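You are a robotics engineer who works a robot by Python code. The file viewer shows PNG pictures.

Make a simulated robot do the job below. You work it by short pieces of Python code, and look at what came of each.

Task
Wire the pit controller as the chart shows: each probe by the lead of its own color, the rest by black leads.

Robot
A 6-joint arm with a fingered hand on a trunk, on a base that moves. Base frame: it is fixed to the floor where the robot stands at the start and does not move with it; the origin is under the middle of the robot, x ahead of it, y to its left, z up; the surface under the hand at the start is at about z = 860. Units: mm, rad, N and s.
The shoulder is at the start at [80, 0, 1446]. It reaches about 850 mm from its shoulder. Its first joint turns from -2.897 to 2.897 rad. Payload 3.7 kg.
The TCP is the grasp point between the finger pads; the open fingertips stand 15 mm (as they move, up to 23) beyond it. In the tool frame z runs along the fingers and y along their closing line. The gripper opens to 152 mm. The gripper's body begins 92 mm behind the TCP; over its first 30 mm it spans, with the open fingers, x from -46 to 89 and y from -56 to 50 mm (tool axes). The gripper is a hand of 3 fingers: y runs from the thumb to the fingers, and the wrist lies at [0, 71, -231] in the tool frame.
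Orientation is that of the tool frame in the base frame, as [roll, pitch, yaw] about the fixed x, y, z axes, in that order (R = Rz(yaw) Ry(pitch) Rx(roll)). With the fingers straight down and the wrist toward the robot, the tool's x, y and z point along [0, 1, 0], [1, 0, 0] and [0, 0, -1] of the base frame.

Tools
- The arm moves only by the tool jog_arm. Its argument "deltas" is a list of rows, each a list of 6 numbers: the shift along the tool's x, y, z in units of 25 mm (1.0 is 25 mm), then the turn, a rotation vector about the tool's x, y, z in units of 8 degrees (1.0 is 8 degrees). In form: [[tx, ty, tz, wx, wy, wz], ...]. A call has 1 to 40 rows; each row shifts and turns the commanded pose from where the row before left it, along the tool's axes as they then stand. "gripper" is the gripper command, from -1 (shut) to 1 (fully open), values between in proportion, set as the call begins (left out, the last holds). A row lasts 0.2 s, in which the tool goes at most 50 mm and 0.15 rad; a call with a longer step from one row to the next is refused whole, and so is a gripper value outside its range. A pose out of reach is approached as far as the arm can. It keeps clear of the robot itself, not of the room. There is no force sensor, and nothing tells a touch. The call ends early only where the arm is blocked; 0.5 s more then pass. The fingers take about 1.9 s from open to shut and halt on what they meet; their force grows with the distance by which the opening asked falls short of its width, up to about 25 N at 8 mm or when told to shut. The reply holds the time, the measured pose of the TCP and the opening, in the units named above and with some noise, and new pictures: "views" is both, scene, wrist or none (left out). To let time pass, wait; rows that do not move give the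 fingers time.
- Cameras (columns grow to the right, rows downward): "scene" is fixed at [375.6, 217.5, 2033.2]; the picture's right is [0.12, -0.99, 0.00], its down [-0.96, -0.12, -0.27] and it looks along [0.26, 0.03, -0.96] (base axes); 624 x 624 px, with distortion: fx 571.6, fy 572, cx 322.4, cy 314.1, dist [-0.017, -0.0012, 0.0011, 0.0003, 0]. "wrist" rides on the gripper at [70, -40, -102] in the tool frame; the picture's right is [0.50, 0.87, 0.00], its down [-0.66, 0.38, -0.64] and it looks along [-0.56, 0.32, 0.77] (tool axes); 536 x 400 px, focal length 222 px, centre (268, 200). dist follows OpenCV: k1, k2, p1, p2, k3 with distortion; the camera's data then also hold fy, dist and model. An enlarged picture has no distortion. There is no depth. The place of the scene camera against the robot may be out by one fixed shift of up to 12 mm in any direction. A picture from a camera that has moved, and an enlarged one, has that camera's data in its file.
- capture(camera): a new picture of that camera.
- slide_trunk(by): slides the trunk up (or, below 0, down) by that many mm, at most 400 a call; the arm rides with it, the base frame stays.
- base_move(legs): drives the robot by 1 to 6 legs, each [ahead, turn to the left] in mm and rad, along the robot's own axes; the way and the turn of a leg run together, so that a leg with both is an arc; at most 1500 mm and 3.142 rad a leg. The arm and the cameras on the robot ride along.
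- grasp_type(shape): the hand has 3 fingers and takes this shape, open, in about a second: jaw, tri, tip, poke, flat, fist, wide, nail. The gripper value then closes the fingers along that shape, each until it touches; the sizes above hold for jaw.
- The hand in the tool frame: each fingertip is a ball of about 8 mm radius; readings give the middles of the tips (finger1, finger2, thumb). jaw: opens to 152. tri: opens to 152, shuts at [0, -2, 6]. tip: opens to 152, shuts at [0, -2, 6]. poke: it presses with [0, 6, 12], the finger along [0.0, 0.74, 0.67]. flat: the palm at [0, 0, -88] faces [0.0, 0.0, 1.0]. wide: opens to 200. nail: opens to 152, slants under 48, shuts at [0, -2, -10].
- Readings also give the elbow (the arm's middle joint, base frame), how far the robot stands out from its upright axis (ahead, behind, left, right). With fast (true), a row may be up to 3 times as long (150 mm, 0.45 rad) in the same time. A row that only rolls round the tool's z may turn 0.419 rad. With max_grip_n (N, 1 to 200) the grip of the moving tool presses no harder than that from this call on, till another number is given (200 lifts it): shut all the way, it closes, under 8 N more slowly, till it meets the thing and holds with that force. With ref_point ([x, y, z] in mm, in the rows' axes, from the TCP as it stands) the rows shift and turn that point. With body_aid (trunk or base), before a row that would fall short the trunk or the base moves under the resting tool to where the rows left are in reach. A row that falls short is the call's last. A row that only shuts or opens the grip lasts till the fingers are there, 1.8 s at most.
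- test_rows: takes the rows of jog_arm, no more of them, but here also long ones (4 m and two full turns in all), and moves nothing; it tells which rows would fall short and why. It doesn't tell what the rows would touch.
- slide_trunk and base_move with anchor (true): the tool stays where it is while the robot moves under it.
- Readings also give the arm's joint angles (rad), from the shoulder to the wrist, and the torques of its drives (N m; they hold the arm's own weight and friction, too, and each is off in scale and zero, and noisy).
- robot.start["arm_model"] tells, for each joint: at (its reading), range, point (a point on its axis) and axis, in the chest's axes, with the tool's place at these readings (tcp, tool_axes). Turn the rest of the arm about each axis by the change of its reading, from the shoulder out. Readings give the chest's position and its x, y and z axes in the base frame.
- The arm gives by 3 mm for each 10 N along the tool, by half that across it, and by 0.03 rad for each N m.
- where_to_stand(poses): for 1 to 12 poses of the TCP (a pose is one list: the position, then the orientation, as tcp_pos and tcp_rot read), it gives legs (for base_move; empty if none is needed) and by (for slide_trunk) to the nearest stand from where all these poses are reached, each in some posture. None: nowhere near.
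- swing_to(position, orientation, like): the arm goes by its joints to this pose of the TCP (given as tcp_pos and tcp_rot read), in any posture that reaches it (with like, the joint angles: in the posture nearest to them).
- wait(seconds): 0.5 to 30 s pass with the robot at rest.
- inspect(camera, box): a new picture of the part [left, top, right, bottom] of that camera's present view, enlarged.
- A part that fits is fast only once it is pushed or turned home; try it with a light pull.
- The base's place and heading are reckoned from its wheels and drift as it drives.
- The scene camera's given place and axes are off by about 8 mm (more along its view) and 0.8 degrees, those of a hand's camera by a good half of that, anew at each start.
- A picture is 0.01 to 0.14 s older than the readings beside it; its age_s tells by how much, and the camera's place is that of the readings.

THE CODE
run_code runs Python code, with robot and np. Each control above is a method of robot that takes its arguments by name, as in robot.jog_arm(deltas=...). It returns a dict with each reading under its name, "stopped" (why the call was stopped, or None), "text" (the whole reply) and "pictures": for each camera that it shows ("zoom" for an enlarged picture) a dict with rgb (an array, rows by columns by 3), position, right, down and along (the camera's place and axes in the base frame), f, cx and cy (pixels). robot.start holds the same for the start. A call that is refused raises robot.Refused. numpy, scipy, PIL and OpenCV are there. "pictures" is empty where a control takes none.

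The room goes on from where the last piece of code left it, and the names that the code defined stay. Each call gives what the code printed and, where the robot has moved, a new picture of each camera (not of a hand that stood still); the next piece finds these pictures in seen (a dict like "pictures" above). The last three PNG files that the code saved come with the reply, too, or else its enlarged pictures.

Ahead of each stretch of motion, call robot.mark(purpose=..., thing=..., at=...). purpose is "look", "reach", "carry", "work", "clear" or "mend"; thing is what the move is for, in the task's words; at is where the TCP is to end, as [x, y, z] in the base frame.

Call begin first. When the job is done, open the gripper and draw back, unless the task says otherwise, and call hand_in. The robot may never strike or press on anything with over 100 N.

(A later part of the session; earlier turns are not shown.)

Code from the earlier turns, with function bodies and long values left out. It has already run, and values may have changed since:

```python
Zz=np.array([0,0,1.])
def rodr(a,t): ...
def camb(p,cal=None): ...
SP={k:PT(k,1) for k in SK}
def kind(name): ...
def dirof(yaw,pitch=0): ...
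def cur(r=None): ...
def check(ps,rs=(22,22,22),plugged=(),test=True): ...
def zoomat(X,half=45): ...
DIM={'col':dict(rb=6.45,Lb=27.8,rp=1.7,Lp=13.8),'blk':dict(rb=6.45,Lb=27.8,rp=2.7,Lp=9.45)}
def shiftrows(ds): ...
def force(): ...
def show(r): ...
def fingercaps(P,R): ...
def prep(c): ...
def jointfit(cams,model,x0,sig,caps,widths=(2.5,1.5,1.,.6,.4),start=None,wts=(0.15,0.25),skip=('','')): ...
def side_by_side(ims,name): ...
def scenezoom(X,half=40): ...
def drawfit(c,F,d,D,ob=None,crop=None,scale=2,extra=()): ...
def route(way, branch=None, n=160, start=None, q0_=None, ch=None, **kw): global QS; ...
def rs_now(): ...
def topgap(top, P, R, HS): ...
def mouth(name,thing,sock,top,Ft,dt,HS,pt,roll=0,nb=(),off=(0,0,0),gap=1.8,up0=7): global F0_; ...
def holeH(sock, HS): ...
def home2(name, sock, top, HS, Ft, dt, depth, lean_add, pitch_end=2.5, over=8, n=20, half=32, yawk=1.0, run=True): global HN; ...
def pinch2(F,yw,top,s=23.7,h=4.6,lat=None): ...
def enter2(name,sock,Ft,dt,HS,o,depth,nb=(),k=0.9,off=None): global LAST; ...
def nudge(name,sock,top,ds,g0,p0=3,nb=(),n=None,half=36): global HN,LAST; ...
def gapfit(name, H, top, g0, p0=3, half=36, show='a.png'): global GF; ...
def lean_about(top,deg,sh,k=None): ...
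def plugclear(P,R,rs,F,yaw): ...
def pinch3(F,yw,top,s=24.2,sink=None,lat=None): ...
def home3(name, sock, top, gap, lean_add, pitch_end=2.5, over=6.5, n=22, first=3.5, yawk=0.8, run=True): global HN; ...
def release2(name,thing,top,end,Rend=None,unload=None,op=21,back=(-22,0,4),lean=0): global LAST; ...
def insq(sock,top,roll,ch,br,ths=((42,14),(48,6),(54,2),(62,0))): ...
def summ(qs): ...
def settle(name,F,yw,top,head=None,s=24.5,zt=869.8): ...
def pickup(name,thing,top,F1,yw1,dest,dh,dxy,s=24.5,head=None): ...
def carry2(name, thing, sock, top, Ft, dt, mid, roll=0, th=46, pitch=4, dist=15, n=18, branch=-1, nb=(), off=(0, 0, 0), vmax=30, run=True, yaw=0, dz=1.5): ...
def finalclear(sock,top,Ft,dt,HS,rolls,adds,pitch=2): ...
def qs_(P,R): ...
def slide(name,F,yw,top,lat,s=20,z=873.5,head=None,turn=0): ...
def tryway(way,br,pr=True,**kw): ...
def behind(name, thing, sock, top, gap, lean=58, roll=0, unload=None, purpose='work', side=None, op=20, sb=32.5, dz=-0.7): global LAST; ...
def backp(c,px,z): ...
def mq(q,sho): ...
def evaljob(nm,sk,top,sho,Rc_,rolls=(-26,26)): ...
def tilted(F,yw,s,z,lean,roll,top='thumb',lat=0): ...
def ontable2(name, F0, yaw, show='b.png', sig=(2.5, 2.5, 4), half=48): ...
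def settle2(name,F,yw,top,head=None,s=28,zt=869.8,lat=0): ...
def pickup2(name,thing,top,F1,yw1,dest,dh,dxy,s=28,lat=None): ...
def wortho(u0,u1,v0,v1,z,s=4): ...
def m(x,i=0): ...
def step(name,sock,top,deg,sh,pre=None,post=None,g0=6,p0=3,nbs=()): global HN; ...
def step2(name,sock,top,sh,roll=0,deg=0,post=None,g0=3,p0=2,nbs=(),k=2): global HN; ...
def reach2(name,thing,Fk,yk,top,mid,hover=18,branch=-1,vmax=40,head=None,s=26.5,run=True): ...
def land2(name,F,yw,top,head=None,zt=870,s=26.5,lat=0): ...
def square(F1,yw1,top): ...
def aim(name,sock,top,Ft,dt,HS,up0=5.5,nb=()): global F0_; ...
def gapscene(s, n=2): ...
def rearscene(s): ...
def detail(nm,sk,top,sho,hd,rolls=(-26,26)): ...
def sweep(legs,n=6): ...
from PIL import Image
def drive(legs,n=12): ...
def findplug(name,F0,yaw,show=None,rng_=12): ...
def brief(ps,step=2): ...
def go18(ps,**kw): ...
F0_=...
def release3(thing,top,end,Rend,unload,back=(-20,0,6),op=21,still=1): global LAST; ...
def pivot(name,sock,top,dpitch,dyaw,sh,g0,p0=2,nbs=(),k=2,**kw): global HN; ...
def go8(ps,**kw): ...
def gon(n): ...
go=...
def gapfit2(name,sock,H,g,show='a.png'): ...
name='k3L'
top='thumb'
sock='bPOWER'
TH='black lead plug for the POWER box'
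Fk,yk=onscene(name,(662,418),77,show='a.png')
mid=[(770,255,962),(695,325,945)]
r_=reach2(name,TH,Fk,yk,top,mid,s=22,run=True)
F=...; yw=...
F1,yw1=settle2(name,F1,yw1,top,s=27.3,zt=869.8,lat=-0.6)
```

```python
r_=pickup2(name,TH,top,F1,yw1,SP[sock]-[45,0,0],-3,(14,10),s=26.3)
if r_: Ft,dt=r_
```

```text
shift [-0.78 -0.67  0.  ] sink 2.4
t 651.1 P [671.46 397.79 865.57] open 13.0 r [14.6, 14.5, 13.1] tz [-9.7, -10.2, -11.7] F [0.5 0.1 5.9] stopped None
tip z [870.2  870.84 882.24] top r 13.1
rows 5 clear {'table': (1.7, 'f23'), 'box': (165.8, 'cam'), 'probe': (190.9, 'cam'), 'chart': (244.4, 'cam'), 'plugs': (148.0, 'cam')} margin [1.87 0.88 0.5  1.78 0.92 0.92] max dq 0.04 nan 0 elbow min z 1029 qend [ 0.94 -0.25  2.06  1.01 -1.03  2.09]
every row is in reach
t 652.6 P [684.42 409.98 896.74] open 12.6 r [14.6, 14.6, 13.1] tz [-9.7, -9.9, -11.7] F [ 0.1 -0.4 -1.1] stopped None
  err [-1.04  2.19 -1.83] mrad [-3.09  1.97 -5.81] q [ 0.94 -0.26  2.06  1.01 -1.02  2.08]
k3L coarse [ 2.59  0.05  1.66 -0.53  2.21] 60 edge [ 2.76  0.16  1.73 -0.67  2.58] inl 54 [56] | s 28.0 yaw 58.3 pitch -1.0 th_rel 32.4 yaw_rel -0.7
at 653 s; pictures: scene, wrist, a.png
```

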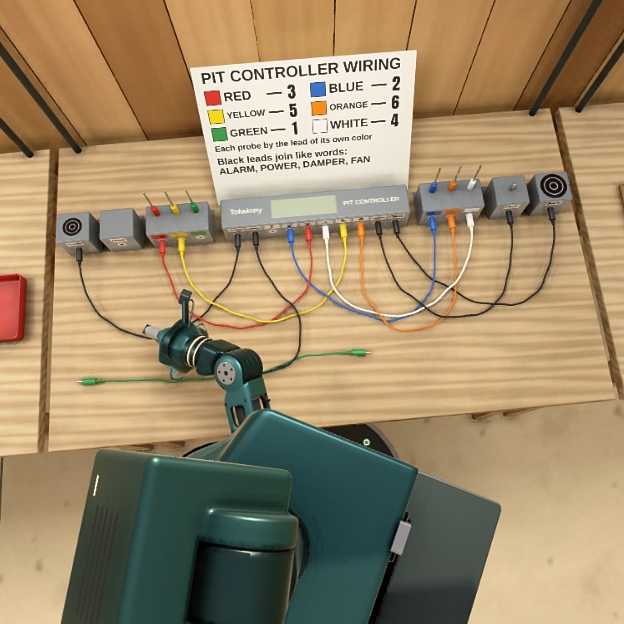

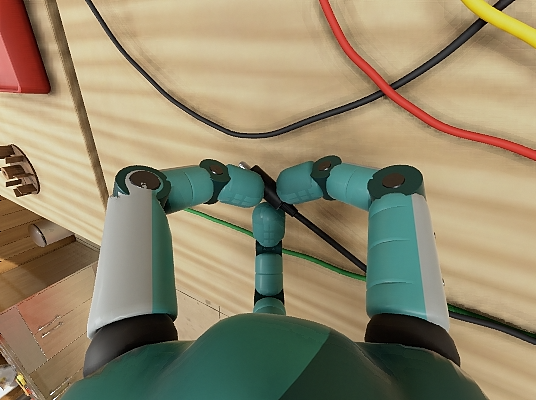

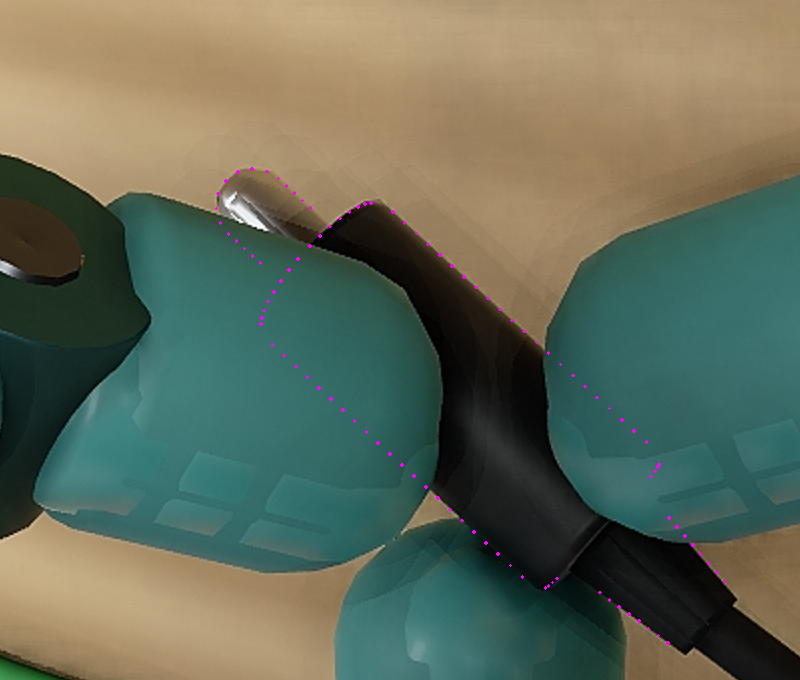

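```python
mid=[((745,448,930),None),((812,490,925),None)]
carry2(name,TH,sock,top,Ft,dt,mid,roll=2,th=40,pitch=3,dist=15,branch=1,nb=(),dz=1.2,run=False); print(np.round(QS[::16],2))
```

```text
pre [870.58 504.24 898.31] 43.0
[(684, 410, 897, 31), (693, 416, 905, 39), (721, 433, 924, 51), (770, 465, 929, 52), (836, 498, 910, 45), (871, 504, 898, 43)]
rows 15 clear {'table': (28.1, 'f13'), 'box': (14.5, 'thumb3'), 'probe': (91.8, 'thumb7'), 'chart': (190.3, 'cam'), 'plugs': (45.4, 'f14')} margin [1.93 0.78 0.5  1.08 0.12 0.91] max dq 0.24 nan 0 elbow min z 1026 qend [0.31 0.29 1.29 1.75 0.8  1.48]
every row is in reach
[[ 0.93 -0.26  2.07  1.   -1.01  2.09]
 [ 0.83 -0.36  2.03  1.2  -0.59  1.9 ]
 [ 0.66 -0.37  1.99  1.36 -0.23  1.75]
 [ 0.5  -0.33  1.94  1.49  0.07  1.64]
 [ 0.38 -0.25  1.89  1.59  0.31  1.56]
 [ 0.31 -0.16  1.82  1.66  0.5   1.5 ]
 [ 0.27 -0.06  1.75  1.72  0.64  1.46]
 [ 0.25  0.03  1.66  1.75  0.74  1.44]
 [ 0.26  0.12  1.56  1.77  0.81  1.43]
 [ 0.27  0.2   1.44  1.78  0.83  1.43]]
at 653 s; pictures: scene, wrist
```

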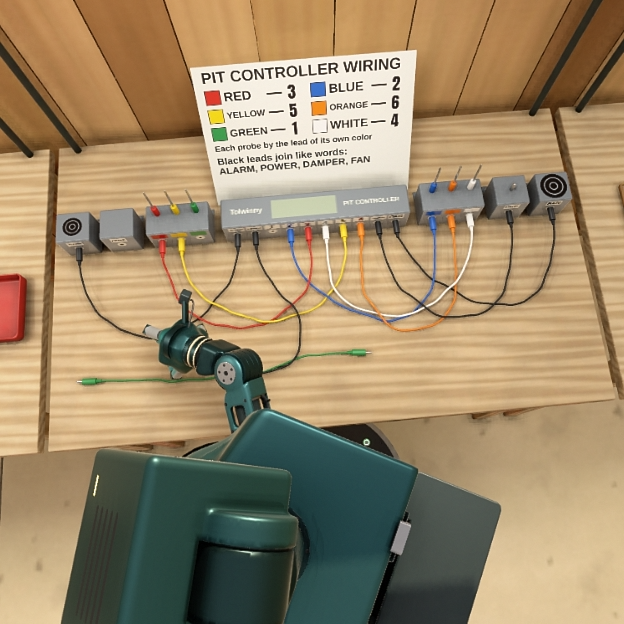

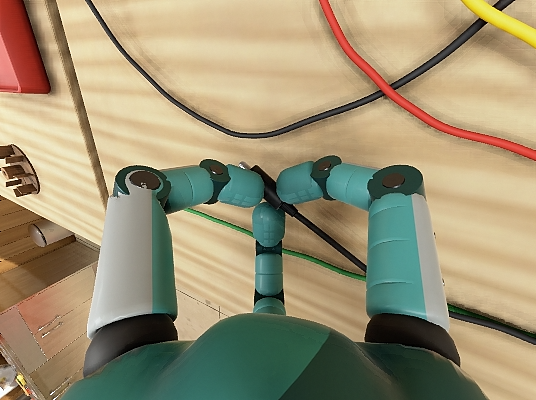

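```python
Pn,Rn=cur(); mid=[(np.array([724,438,920.]),rodr(Zz,np.radians(-16))@Rn),((806,488,925),None)]
carry2(name,TH,sock,top,Ft,dt,mid,roll=2,th=40,pitch=3,dist=15,branch=1,nb=(),dz=1.2,run=False); print(np.round(QS[:,1].min(),2))
if QS[:,1].min()>-0.33:
    r_=carry2(name,TH,sock,top,Ft,dt,mid,roll=2,th=40,pitch=3,dist=15,branch=1,nb=(),dz=1.2,n=16,off=(0,2.5,-1),run=True)
    if r_: Ft,dt,HS=r_; print(HS-SP[sock])
```

```text
pre [870.58 504.24 898.31] 43.0
[(684, 410, 897, 31), (701, 422, 910, 28), (747, 453, 922, 41), (784, 477, 925, 55), (817, 492, 922, 53), (853, 502, 902, 43)]
rows 17 clear {'table': (28.1, 'f13'), 'box': (14.5, 'thumb3'), 'probe': (91.8, 'thumb7'), 'chart': (190.3, 'cam'), 'plugs': (45.4, 'f14')} margin [1.93 0.89 0.44 1.08 0.12 0.33] max dq 0.2 nan 0 elbow min z 1025 qend [0.31 0.29 1.29 1.75 0.8  1.48]
every row is in reach
-0.26
pre [870.58 504.24 898.31] 43.0
[(684, 410, 897, 31), (701, 422, 910, 28), (747, 453, 922, 41), (784, 477, 925, 55), (817, 492, 922, 53), (853, 502, 902, 43)]
rows 17 clear {'table': (28.1, 'f13'), 'box': (14.5, 'thumb3'), 'probe': (91.8, 'thumb7'), 'chart': (190.3, 'cam'), 'plugs': (45.4, 'f14')} margin [1.93 0.89 0.44 1.08 0.12 0.33] max dq 0.2 nan 0 elbow min z 1025 qend [0.31 0.29 1.29 1.75 0.8  1.48]
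every row is in reach
t 656.5 P [871.96 505.04 898.63] open 10.5 r [13.6, 13.8, 10.9] tz [-9.2, -11.0, -10.9] F [ 3.2  0.8 -1.7] stopped None
  err [1.38 0.8  0.32] mrad [ 2.62 -2.57  1.29] q [0.32 0.29 1.28 1.74 0.79 1.48]
k3L coarse [  1.47   0.62   1.57   0.71 -14.89] 59 edge [  1.52   1.01   1.27   1.07 -15.29] inl 53 [54] | s 30.2 yaw 0.7 pitch -4.5 th_rel 47.7 yaw_rel 0.4
r [13.6 13.8 10.9]
rings [('bPOWER', 113)] off [-1.49  3.64  0.21  0.  ] sd [0.41 0.4  0.51 8.  ] radii [9.12]
tip-hole [-11.42  -0.85  -3.01]
top gap at flush by pitch [(0, 47.7, -4.1), (6, 53.7, -0.2), (12, 59.7, 3.6), (18, 65.7, 7.2)]
[-1.49  3.64  0.21]
at 657 s; pictures: scene, wrist, a.png
```

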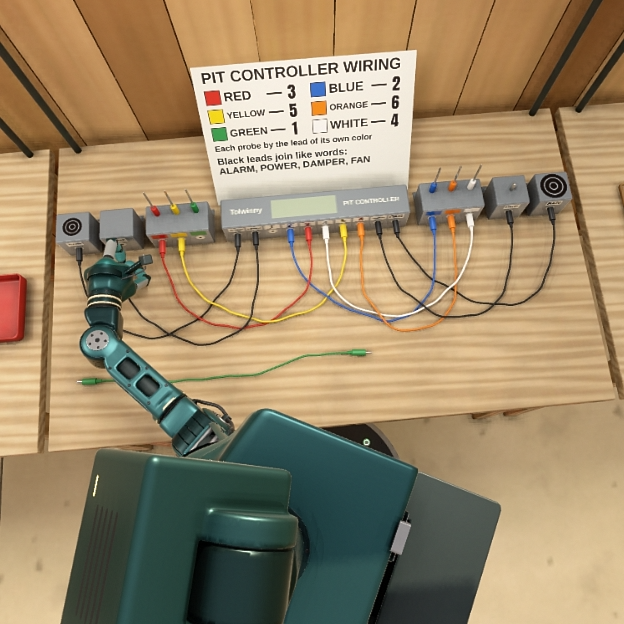

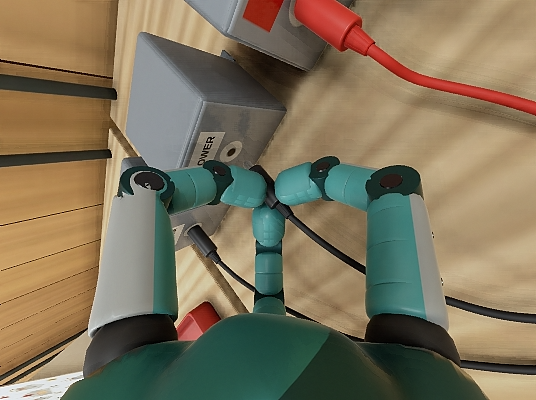

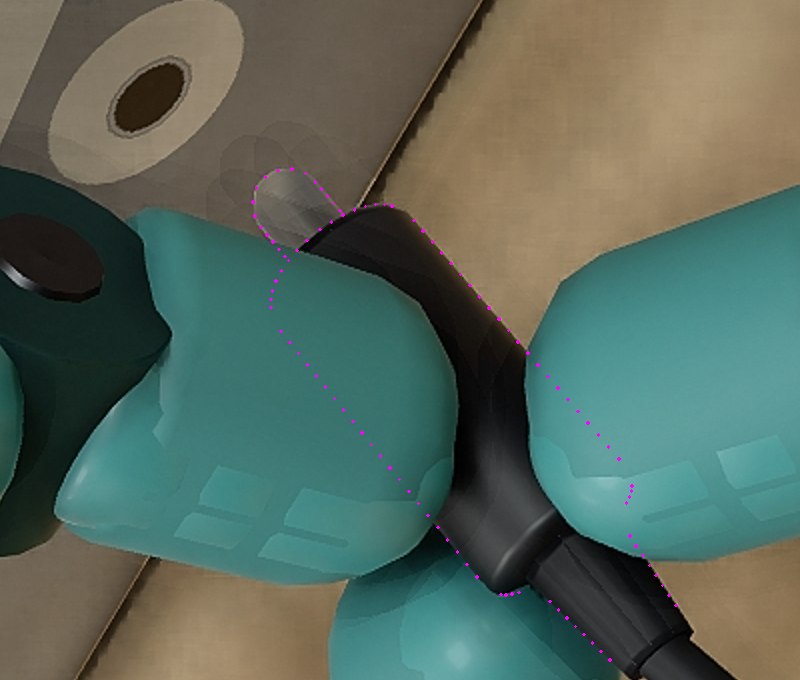

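```python
r_=mouth(name,TH,sock,top,Ft,dt,HS,2.5,roll=2,nb=(),off=HS-SP[sock],up0=4.5,gap=2.8)
if r_: Ft,dt,HS,o=r_
cs=scenezoom(SP[sock]+[-8,0,0],14); Image.fromarray(cs['rgb']).resize((936,936),Image.BICUBIC).save('b.png')
```

```text
rows 5 clear {'table': (25.3, 'f13'), 'box': (10.6, 'thumb3'), 'probe': (91.8, 'thumb7'), 'chart': (189.5, 'cam'), 'plugs': (41.8, 'f15')} margin [2.55 1.44 1.12 1.12 0.13 1.25] max dq 0.1 nan 0 elbow min z 1052 qend [0.3  0.31 1.15 1.46 0.82 1.76]
every row is in reach
t 658.0 P [879.51 505.48 897.28] open 10.5 r [14.3, 13.8, 10.9] tz [-11.1, -11.0, -10.9] F [ 1.1  1.  -1.3] stopped None
  err [-0.73 -0.77 -0.84] mrad [2.18 3.31 4.92] q [0.3  0.3  1.16 1.47 0.81 1.75]
k3L coarse [-0.4   0.84  1.37 -0.49 -0.38] 60 edge [-0.08  1.26  0.73 -0.14 -1.09] inl 52 [53] | s 31.2 yaw 0.2 pitch 1.2 th_rel 48.8 yaw_rel 0.2
rings [('bPOWER', 84)] off [-1.68  3.47  0.52  0.  ] sd [0.56 0.51 0.63 8.  ] radii [9.12]
tip-hole [-3.43 -0.44 -1.43] across the view -1.17 top gap now 10.2
at 658 s; pictures: scene, wrist, a.png, b.png
```

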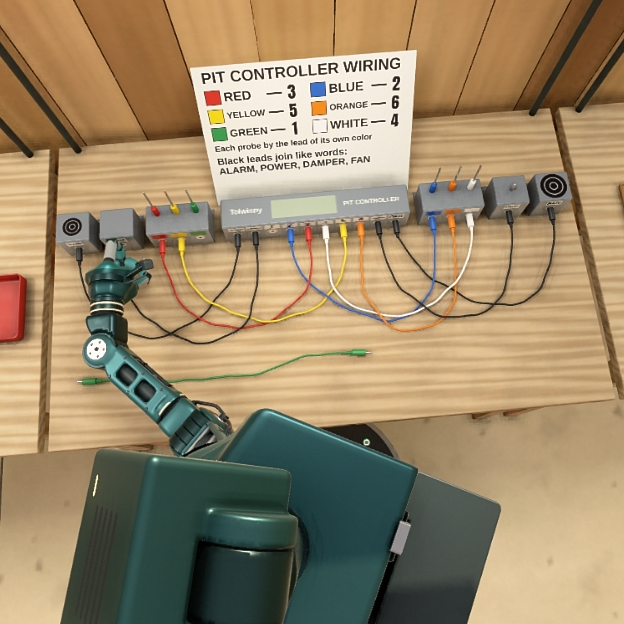

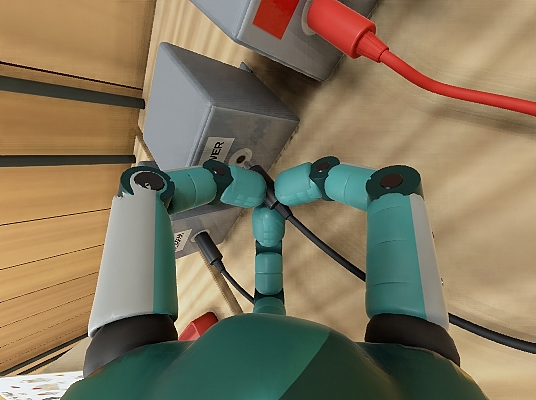

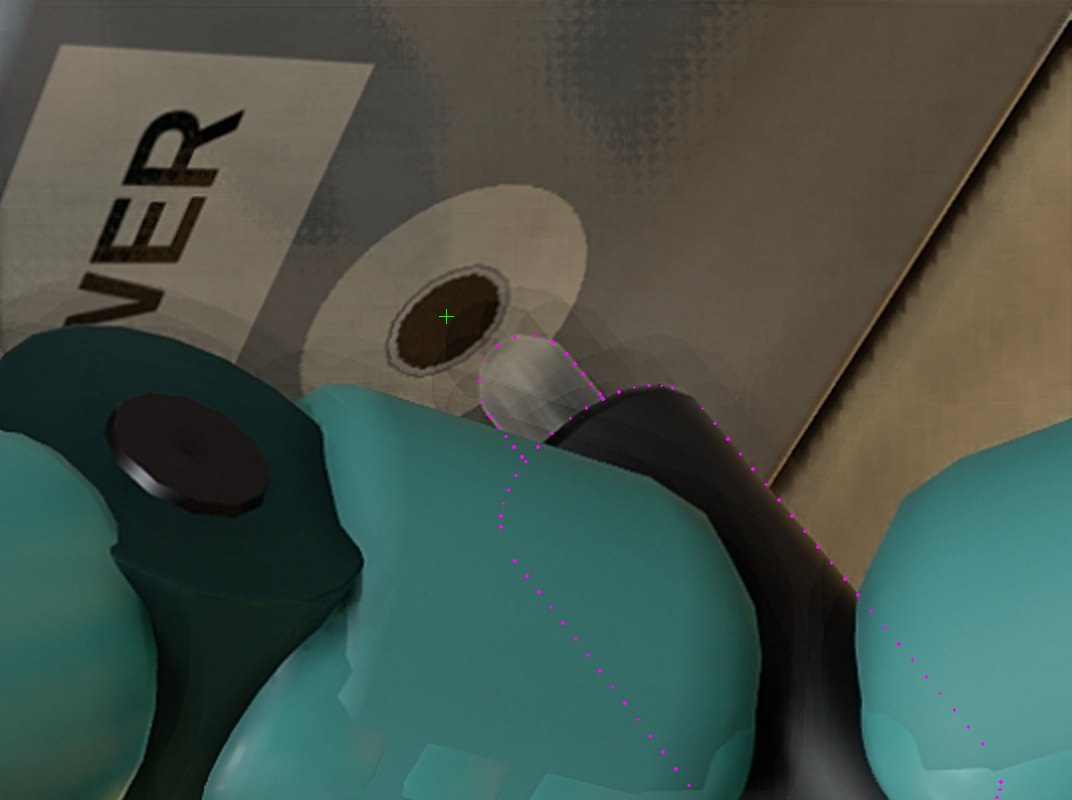

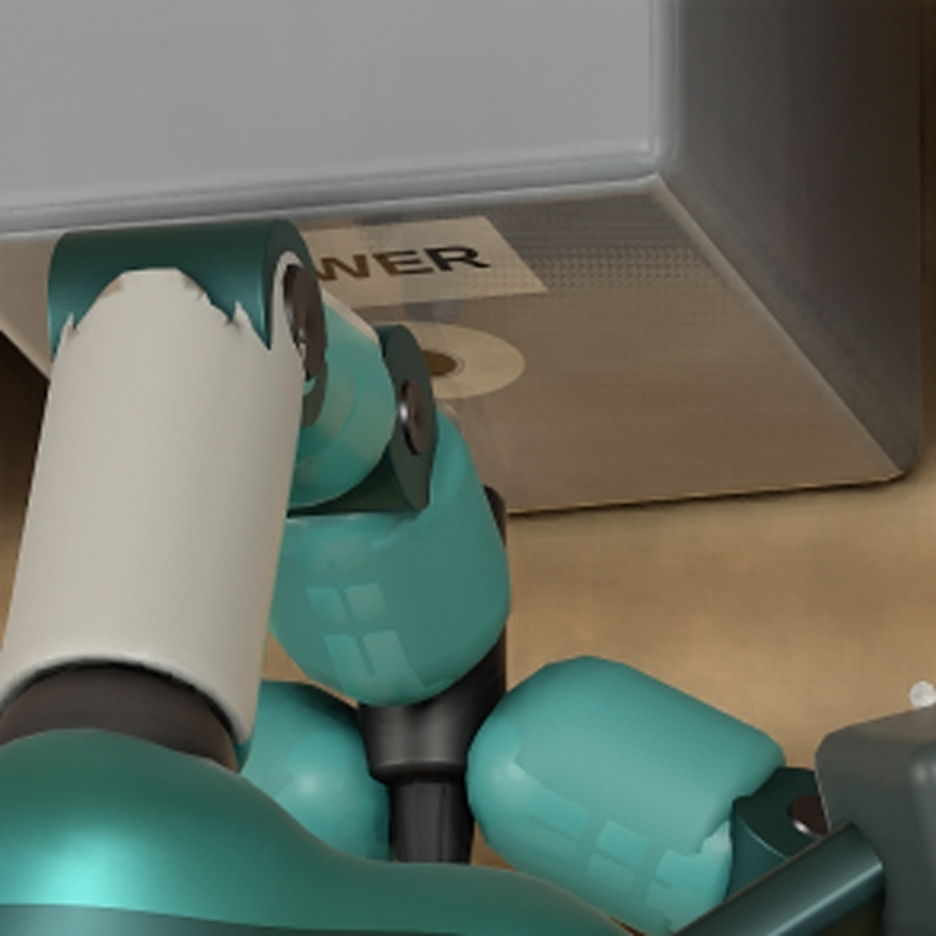

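```python
HN=HS; x=step(name,sock,top,0,[8.3,0,0.2],pre=[0,0.5,1.4],g0=5,p0=1,nbs=())
```

```text
rows 3 clear {'table': (24.4, 'f13'), 'box': (3.0, 'thumb3'), 'probe': (87.8, 'thumb7'), 'chart': (188.2, 'cam'), 'plugs': (36.4, 'f16')} margin [2.55 1.46 1.1  1.39 0.15 1.24] max dq 0.02 nan 0 elbow min z 1054 qend [0.31 0.33 1.13 1.46 0.8  1.76]
every row is in reach
t 659.1 P [886.19 505.89 898.1 ] open 10.7 r [14.3, 13.8, 10.9] tz [-11.1, -11.0, -10.9] F [-2.7  1.6 -1.6] stopped None
  err [-1.62 -0.09 -0.78] mrad [0.52 0.3  0.78] q [0.32 0.33 1.14 1.46 0.8  1.76]
dF [-3.83  0.61 -0.3 ]
ring inl 61 r 9.31 moved [ 1.1  -0.36 -0.59]
k3L gap 6.4 yaw 0.8 pitch -0.2 43 [47] tips [[-30.9, -13.8, 2.5], [-30.4, 10.6, 3.5], [-19.1, -2.1, 16.7]] top gap 3.1 lean 50.0
tcp-hole [-24.06  -1.52   1.09] neighbours now [] at flush []
at 659 s; pictures: scene, wrist, a.png
```

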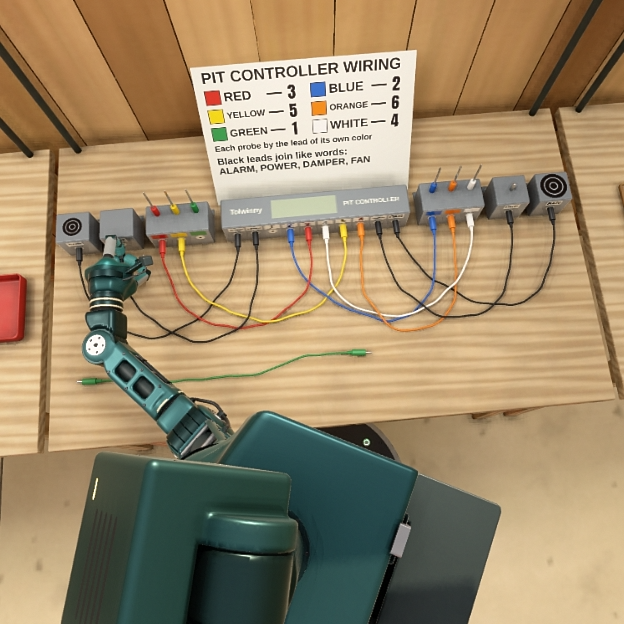

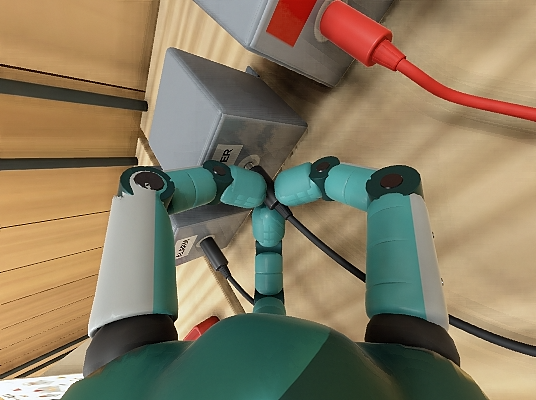

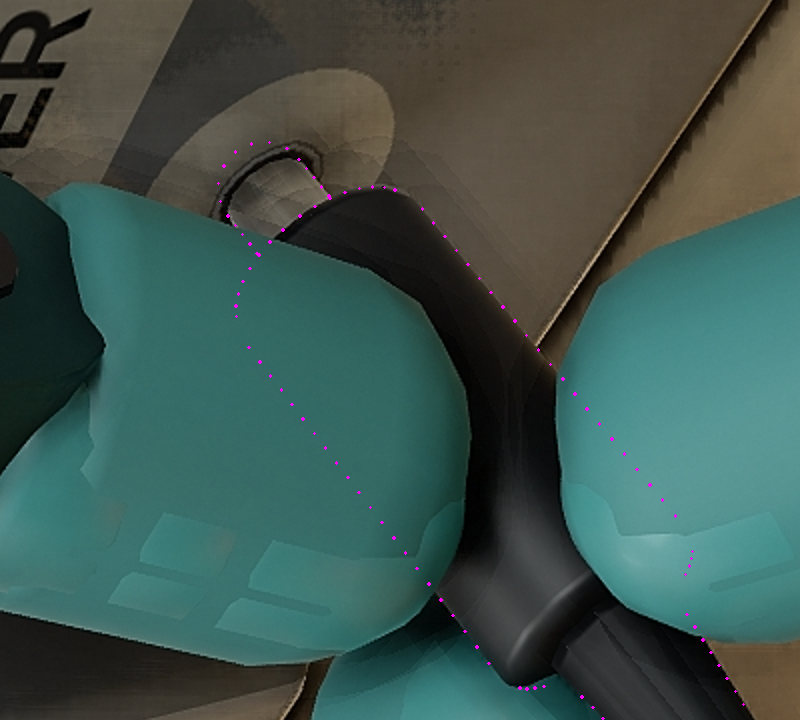

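```python
x=step(name,sock,top,6.5,[1.8,0,1.0],g0=5,p0=1,nbs=())
```

```text
rows 2 clear {'table': (23.9, 'f13'), 'box': (4.6, 'thumb3'), 'probe': (88.6, 'thumb6'), 'chart': (189.3, 'cam'), 'plugs': (36.5, 'f16')} margin [2.55 1.48 0.98 1.41 0.08 1.  ] max dq 0.12 nan 0 elbow min z 1058 qend [0.3  0.34 1.01 1.23 0.88 2.  ]
every row is in reach
t 660.0 P [889.02 505.56 897.53] open 10.4 r [14.3, 13.8, 11.0] tz [-11.1, -11.0, -12.5] F [-4.6 -0.  -2.9] stopped None
  err [ 1.35 -0.32 -1.83] mrad [ 0.76  2.81 -2.52] q [0.3  0.33 1.02 1.24 0.87 1.99]
dF [-5.73 -1.02 -1.67]
ring inl 61 r 9.06 moved [ 2.85 -0.97  0.5 ]
k3L gap 2.9 yaw 1.4 pitch 0.3 43 [48] tips [[-33.2, -12.4, -0.4], [-32.3, 11.9, 0.7], [-23.9, -0.4, 15.9]] top gap 6.9 lean 56.4
tcp-hole [-22.57  -0.89   0.01] neighbours now [] at flush []
at 660 s; pictures: scene, wrist, a.png
```

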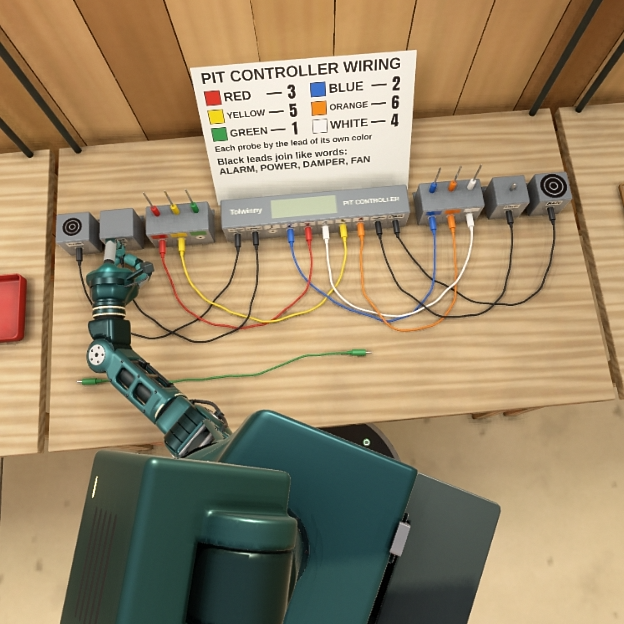

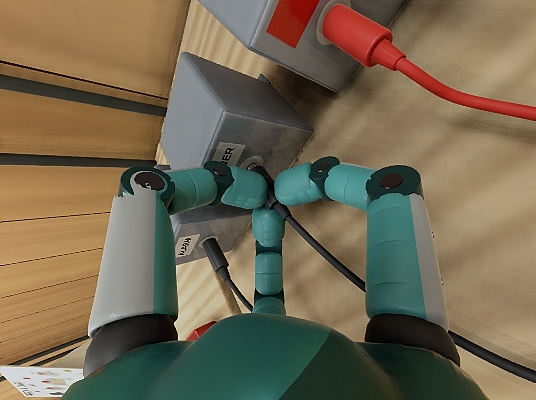

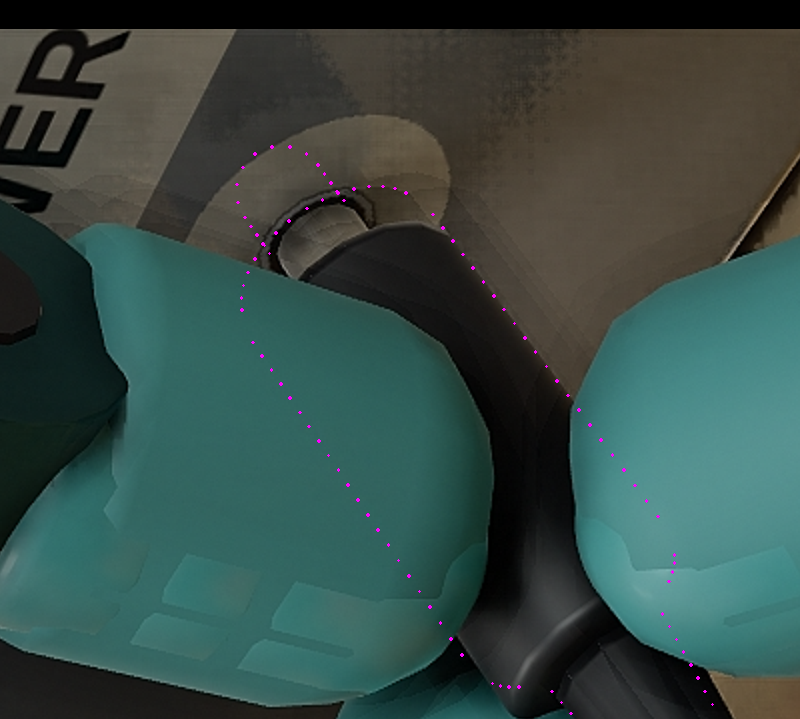

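```python
def gapfit3(name,sock,H,g,show='a.png',sg0=0.7,top=None):
    P,R=cur(); caps=fingercaps(P,R); c=prep(camb(zoomat(H-[g/2+14,0,0],36)))
    def m(x,i=0):
        d=dirof(x[1],x[2]); return H+[0,x[3],x[4]]-x[0]*d,d,DIM[kind(name)]
    out=[]
    for dg in (-0.8,0,0.8):
        for dp in (-3,0,3,6):
            x0=np.array([g,0,1,0,0.]); x,i2=jointfit([c],m,x0,np.array([sg0,3,6,0.35,0.35]),[caps[0],caps[2]],widths=(.8,.6,.4),start=x0+[dg,0,dp,0,0],skip=('t',''))
            out.append((i2['inl'][0],i2['score'],x))
    out.sort(key=lambda o:-o[1]); print([(o[0],round(o[1],1),np.round(o[2][:3],1).tolist()) for o in out[:5]]); x=out[0][2]
    cs=scenezoom(SP[sock]+[-16,0,0],22); side_by_side([drawfit(c,*m(x),crop=(760,760)),Image.fromarray(cs['rgb']).resize((760,760),Image.BICUBIC)],show); return x
x=gapfit3(name,sock,HN,5.8)
```

```text
[(44, 41.4, [5.6, 0.2, 2.2]), (44, 40.9, [5.6, 0.1, 2.3]), (42, 40.7, [5.5, -0.7, 3.3]), (43, 40.5, [5.5, -0.5, 3.1]), (43, 39.7, [5.4, -1.0, 3.7])]
at 660 s; pictures: a.png
```

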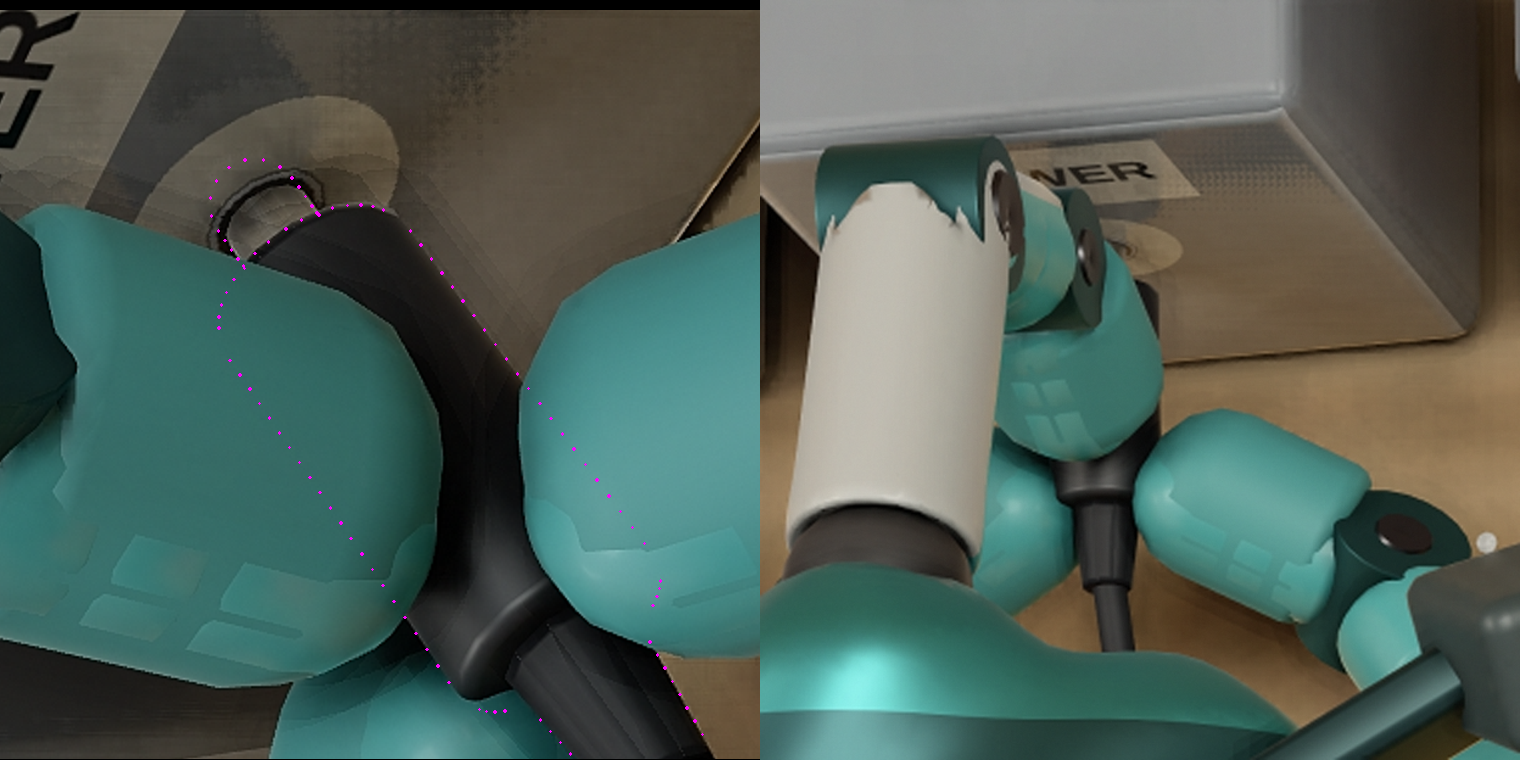

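```python
LAST=robot.jog_arm(deltas=shiftrows([[0.5,0,2.2],[2.8,0,0.3],[2.8,0,0]]),max_grip_n=18); show(LAST); print('dF',force()-F0_)
Hp=HN.copy(); HN=holeH(sock,HN-[1.5,0,0]); t_=cur()[0]-HN; print('tcp-hole',t_,'top gap',topgap(top,*cur(),HN)); x=gapfit3(name,sock,HN,max(0.3,5.6-(t_[0]+22.6)),sg0=1.0)
```

```text
t 661.1 P [890.8  507.52 902.83] open 11.7 r [13.4, 13.4, 10.3] tz [-12.1, -12.3, -12.3] F [-7.9  0.1 -2.6] stopped None
dF [-8.98 -0.87 -1.37]
ring inl 60 r 9.27 moved [0.68 2.17 0.98]
tcp-hole [-19.97  -1.1    4.33] top gap 4.6
[(32, 30.8, [3.4, -0.5, 1.0]), (31, 29.7, [3.1, 3.6, -3.4]), (28, 29.6, [2.6, 0.5, -0.6]), (28, 27.7, [2.7, 2.6, -2.2]), (24, 27.5, [2.8, 3.5, -0.5])]
at 661 s; pictures: scene, wrist, a.png
```

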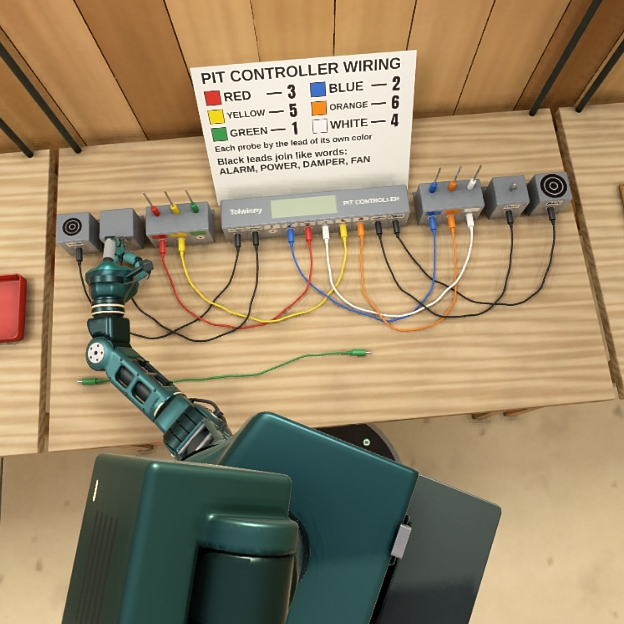

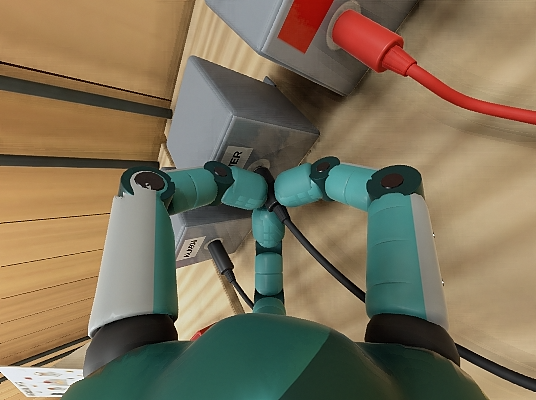

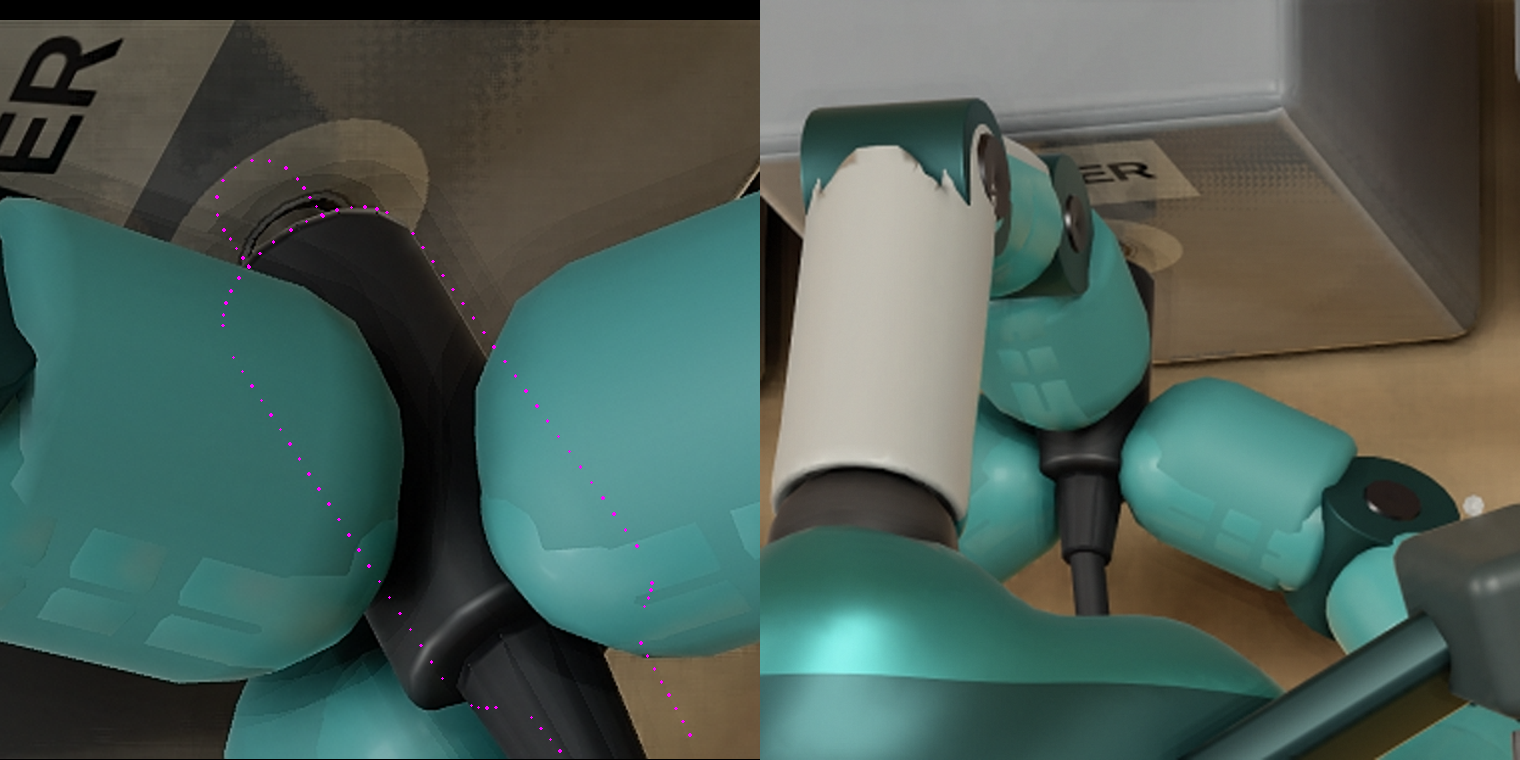

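```python
def gapfit3(name,sock,H,g,show='a.png',sg0=0.7):
    P,R=cur(); caps=fingercaps(P,R); c=prep(camb(zoomat(H-[g/2+14,0,0],36)))
    def m(x,i=0):
        d=dirof(x[1],x[2]); return H+[0,x[3],x[4]]-x[0]*d,d,DIM[kind(name)]
    out=[]
    for dg in (-0.7,0.7):
      for dy in (-4,-2,0,2,4):
        for dp in (-7,-4,-1,2,5):
            x0=np.array([g,0,0,0,0.]); x,i2=jointfit([c],m,x0,np.array([sg0,4,6,0.35,0.35]),[caps[0],caps[2]],widths=(.8,.6,.4),start=x0+[dg,dy,dp,0,0],skip=('t',''))
            out.append((i2['inl'][0],i2['score'],x))
    out.sort(key=lambda o:-o[1]); print([(o[0],round(o[1],1),np.round(o[2][:3],1).tolist()) for o in out[:5]]); x=out[0][2]
    cs=scenezoom(SP[sock]+[-16,0,0],22); side_by_side([drawfit(c,*m(x),crop=(760,760)),Image.fromarray(cs['rgb']).resize((760,760),Image.BICUBIC)],show); return x
x=gapfit3(name,sock,HN,3.4)
```

```text
[(41, 36.9, [4.2, 0.3, -6.3]), (40, 36.4, [4.3, 1.2, -7.4]), (43, 36.3, [4.3, 1.4, -7.6]), (39, 36.3, [4.3, 0.9, -7.0]), (36, 35.7, [4.0, 0.6, -6.8])]
at 661 s; pictures: a.png
```

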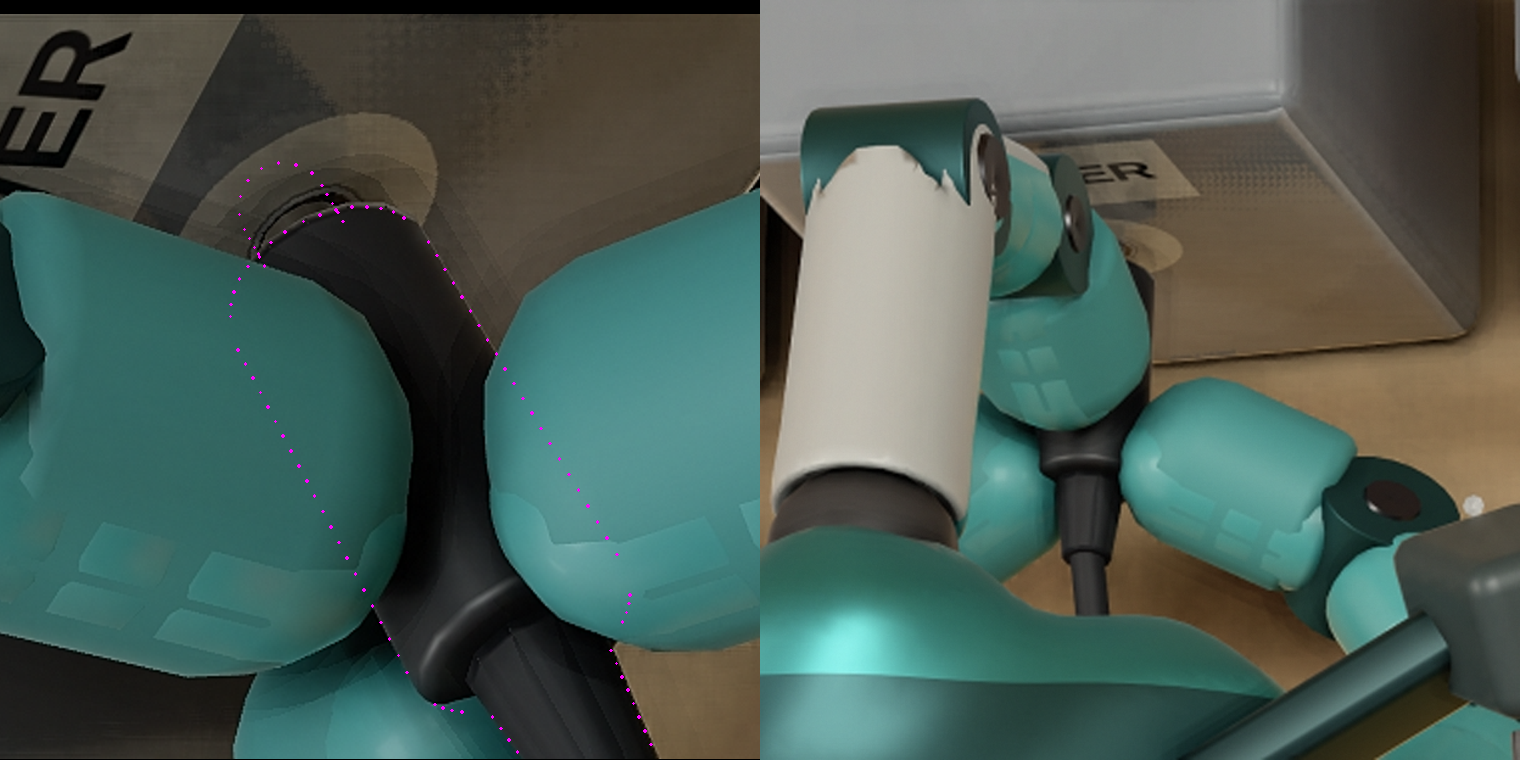

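```python
LAST=robot.jog_arm(deltas=shiftrows([[0.3,-0.5,-1.4],[1.0,-0.4,-1.2]])); show(LAST); print('dF',force()-F0_)
HN=holeH(sock,HN-[1.5,0,0]); t_=cur()[0]-HN; print('tcp-hole',t_,'top gap',topgap(top,*cur(),HN)); x=gapfit3(name,sock,HN,max(0.3,4.2-(t_[0]+20.0)),sg0=1.0)
```

```text
t 662.1 P [891.54 507.17 900.97] open 11.8 r [13.4, 13.4, 11.5] tz [-12.1, -12.3, -12.2] F [-11.2   1.8  -0.1] stopped None
dF [-12.3    0.84   1.11]
ring inl 59 r 9.2 moved [ 1.34 -0.47 -0.53]
tcp-hole [-19.06  -0.98   2.99] top gap 3.2
[(44, 41.1, [3.7, 1.9, -5.5]), (43, 40.5, [3.7, 1.9, -5.6]), (43, 39.7, [3.7, 2.0, -5.7]), (42, 39.5, [3.7, 1.1, -4.6]), (44, 39.5, [3.6, 2.2, -6.2])]
at 662 s; pictures: scene, wrist, a.png
```

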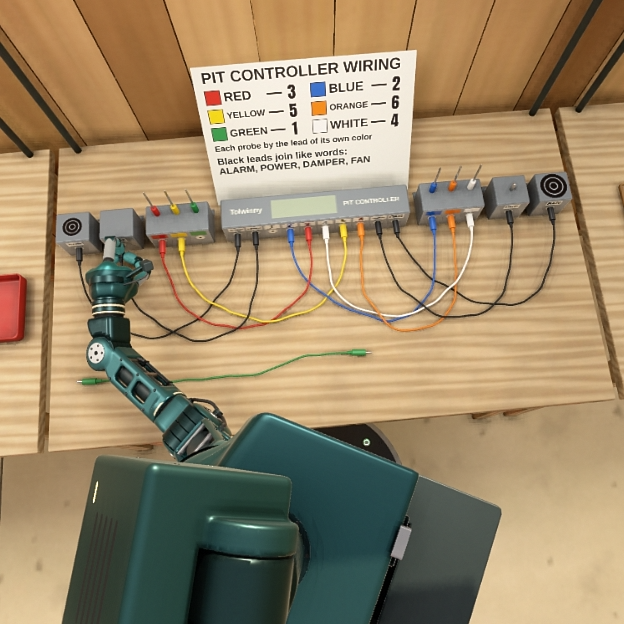

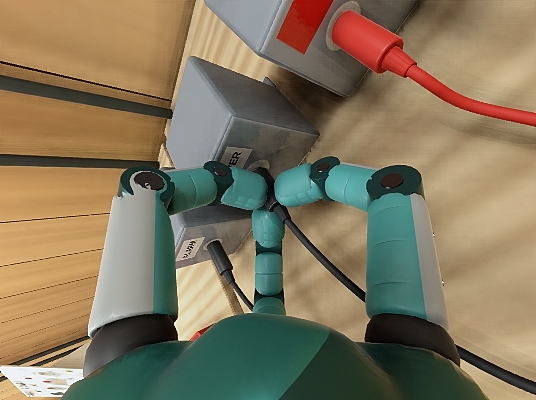

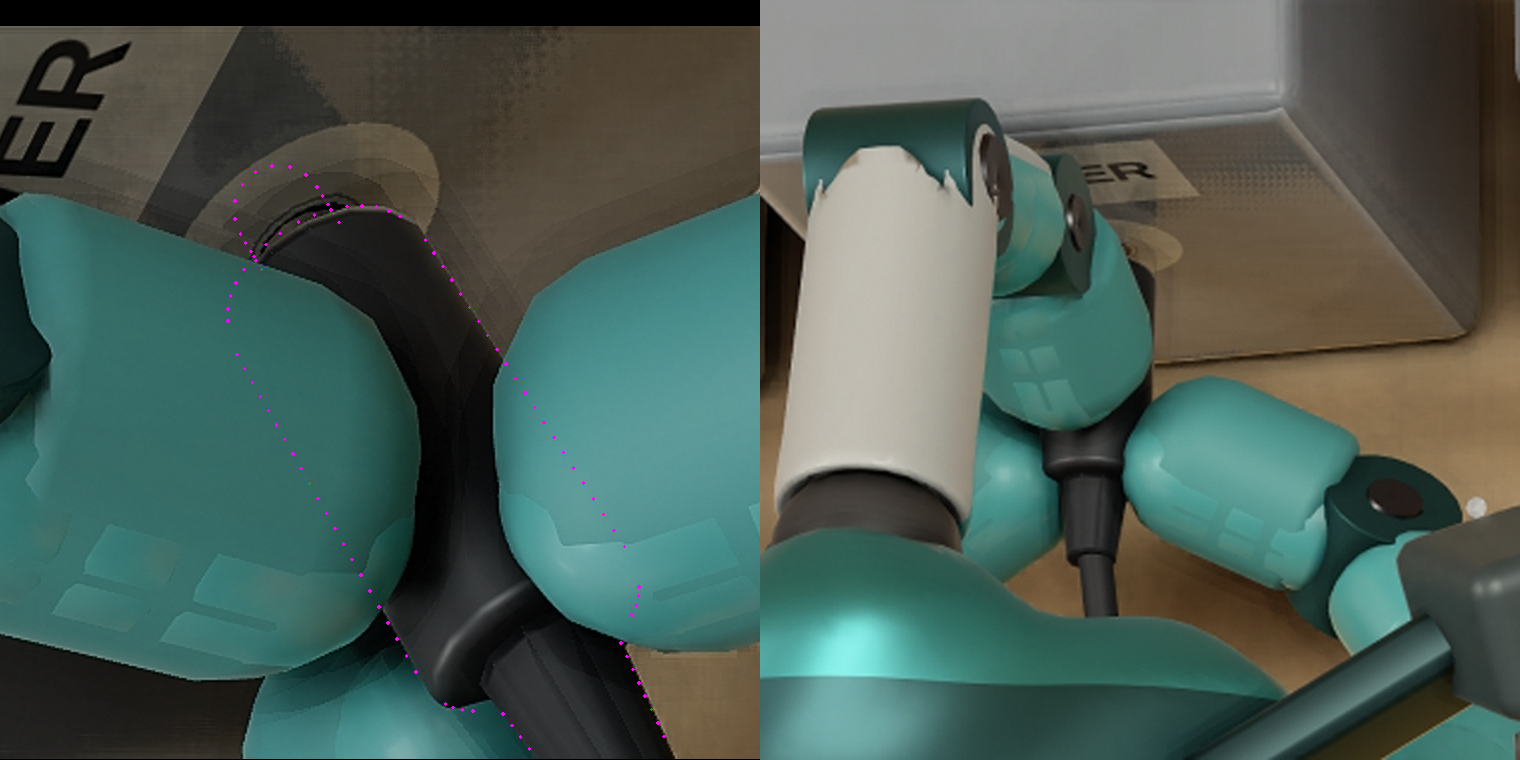

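```python
ps=lean_about(top,2.5,[0.4,0,-2.4],2)
if check(ps,rs_now()): go(ps)
print('dF',force()-F0_)
HN=holeH(sock,HN-[1.5,0,0]); t_=cur()[0]-HN; print('tcp-hole',t_,'top gap',topgap(top,*cur(),HN)); x=gapfit3(name,sock,HN,max(0.3,3.7-(t_[0]+18.6)),sg0=1.0)
```

```text
rows 2 clear {'table': (22.6, 'f13'), 'box': (2.8, 'thumb3'), 'probe': (87.8, 'f13'), 'chart': (195.4, 'cam'), 'plugs': (34.4, 'f27')} margin [2.56 1.5  0.89 1.64 0.04 0.9 ] max dq 0.05 nan 0 elbow min z 1061 qend [0.3  0.37 0.92 1.13 0.92 2.11]
every row is in reach
t 663.1 P [894.72 505.57 898.66] open 12.3 r [13.3, 13.4, 11.5] tz [-11.3, -12.3, -12.2] F [-8.9  1.5  1.5] stopped None
  err [ 2.86 -1.59 -0.03] mrad [ 0.08 -5.17  1.73] q [0.3  0.36 0.93 1.12 0.91 2.11]
dF [-9.94  0.48  2.73]
ring inl 55 r 9.12 moved [ 2.35 -1.52 -0.46]
tcp-hole [-16.74  -1.05   1.14] top gap 2.6
[(41, 40.7, [1.4, 0.3, 0.6]), (41, 39.2, [1.3, -0.8, 2.1]), (40, 39.0, [1.3, -0.6, 1.8]), (40, 38.8, [1.2, -1.4, 2.7]), (40, 38.7, [1.6, 3.0, -2.4])]
at 663 s; pictures: scene, wrist, a.png
```

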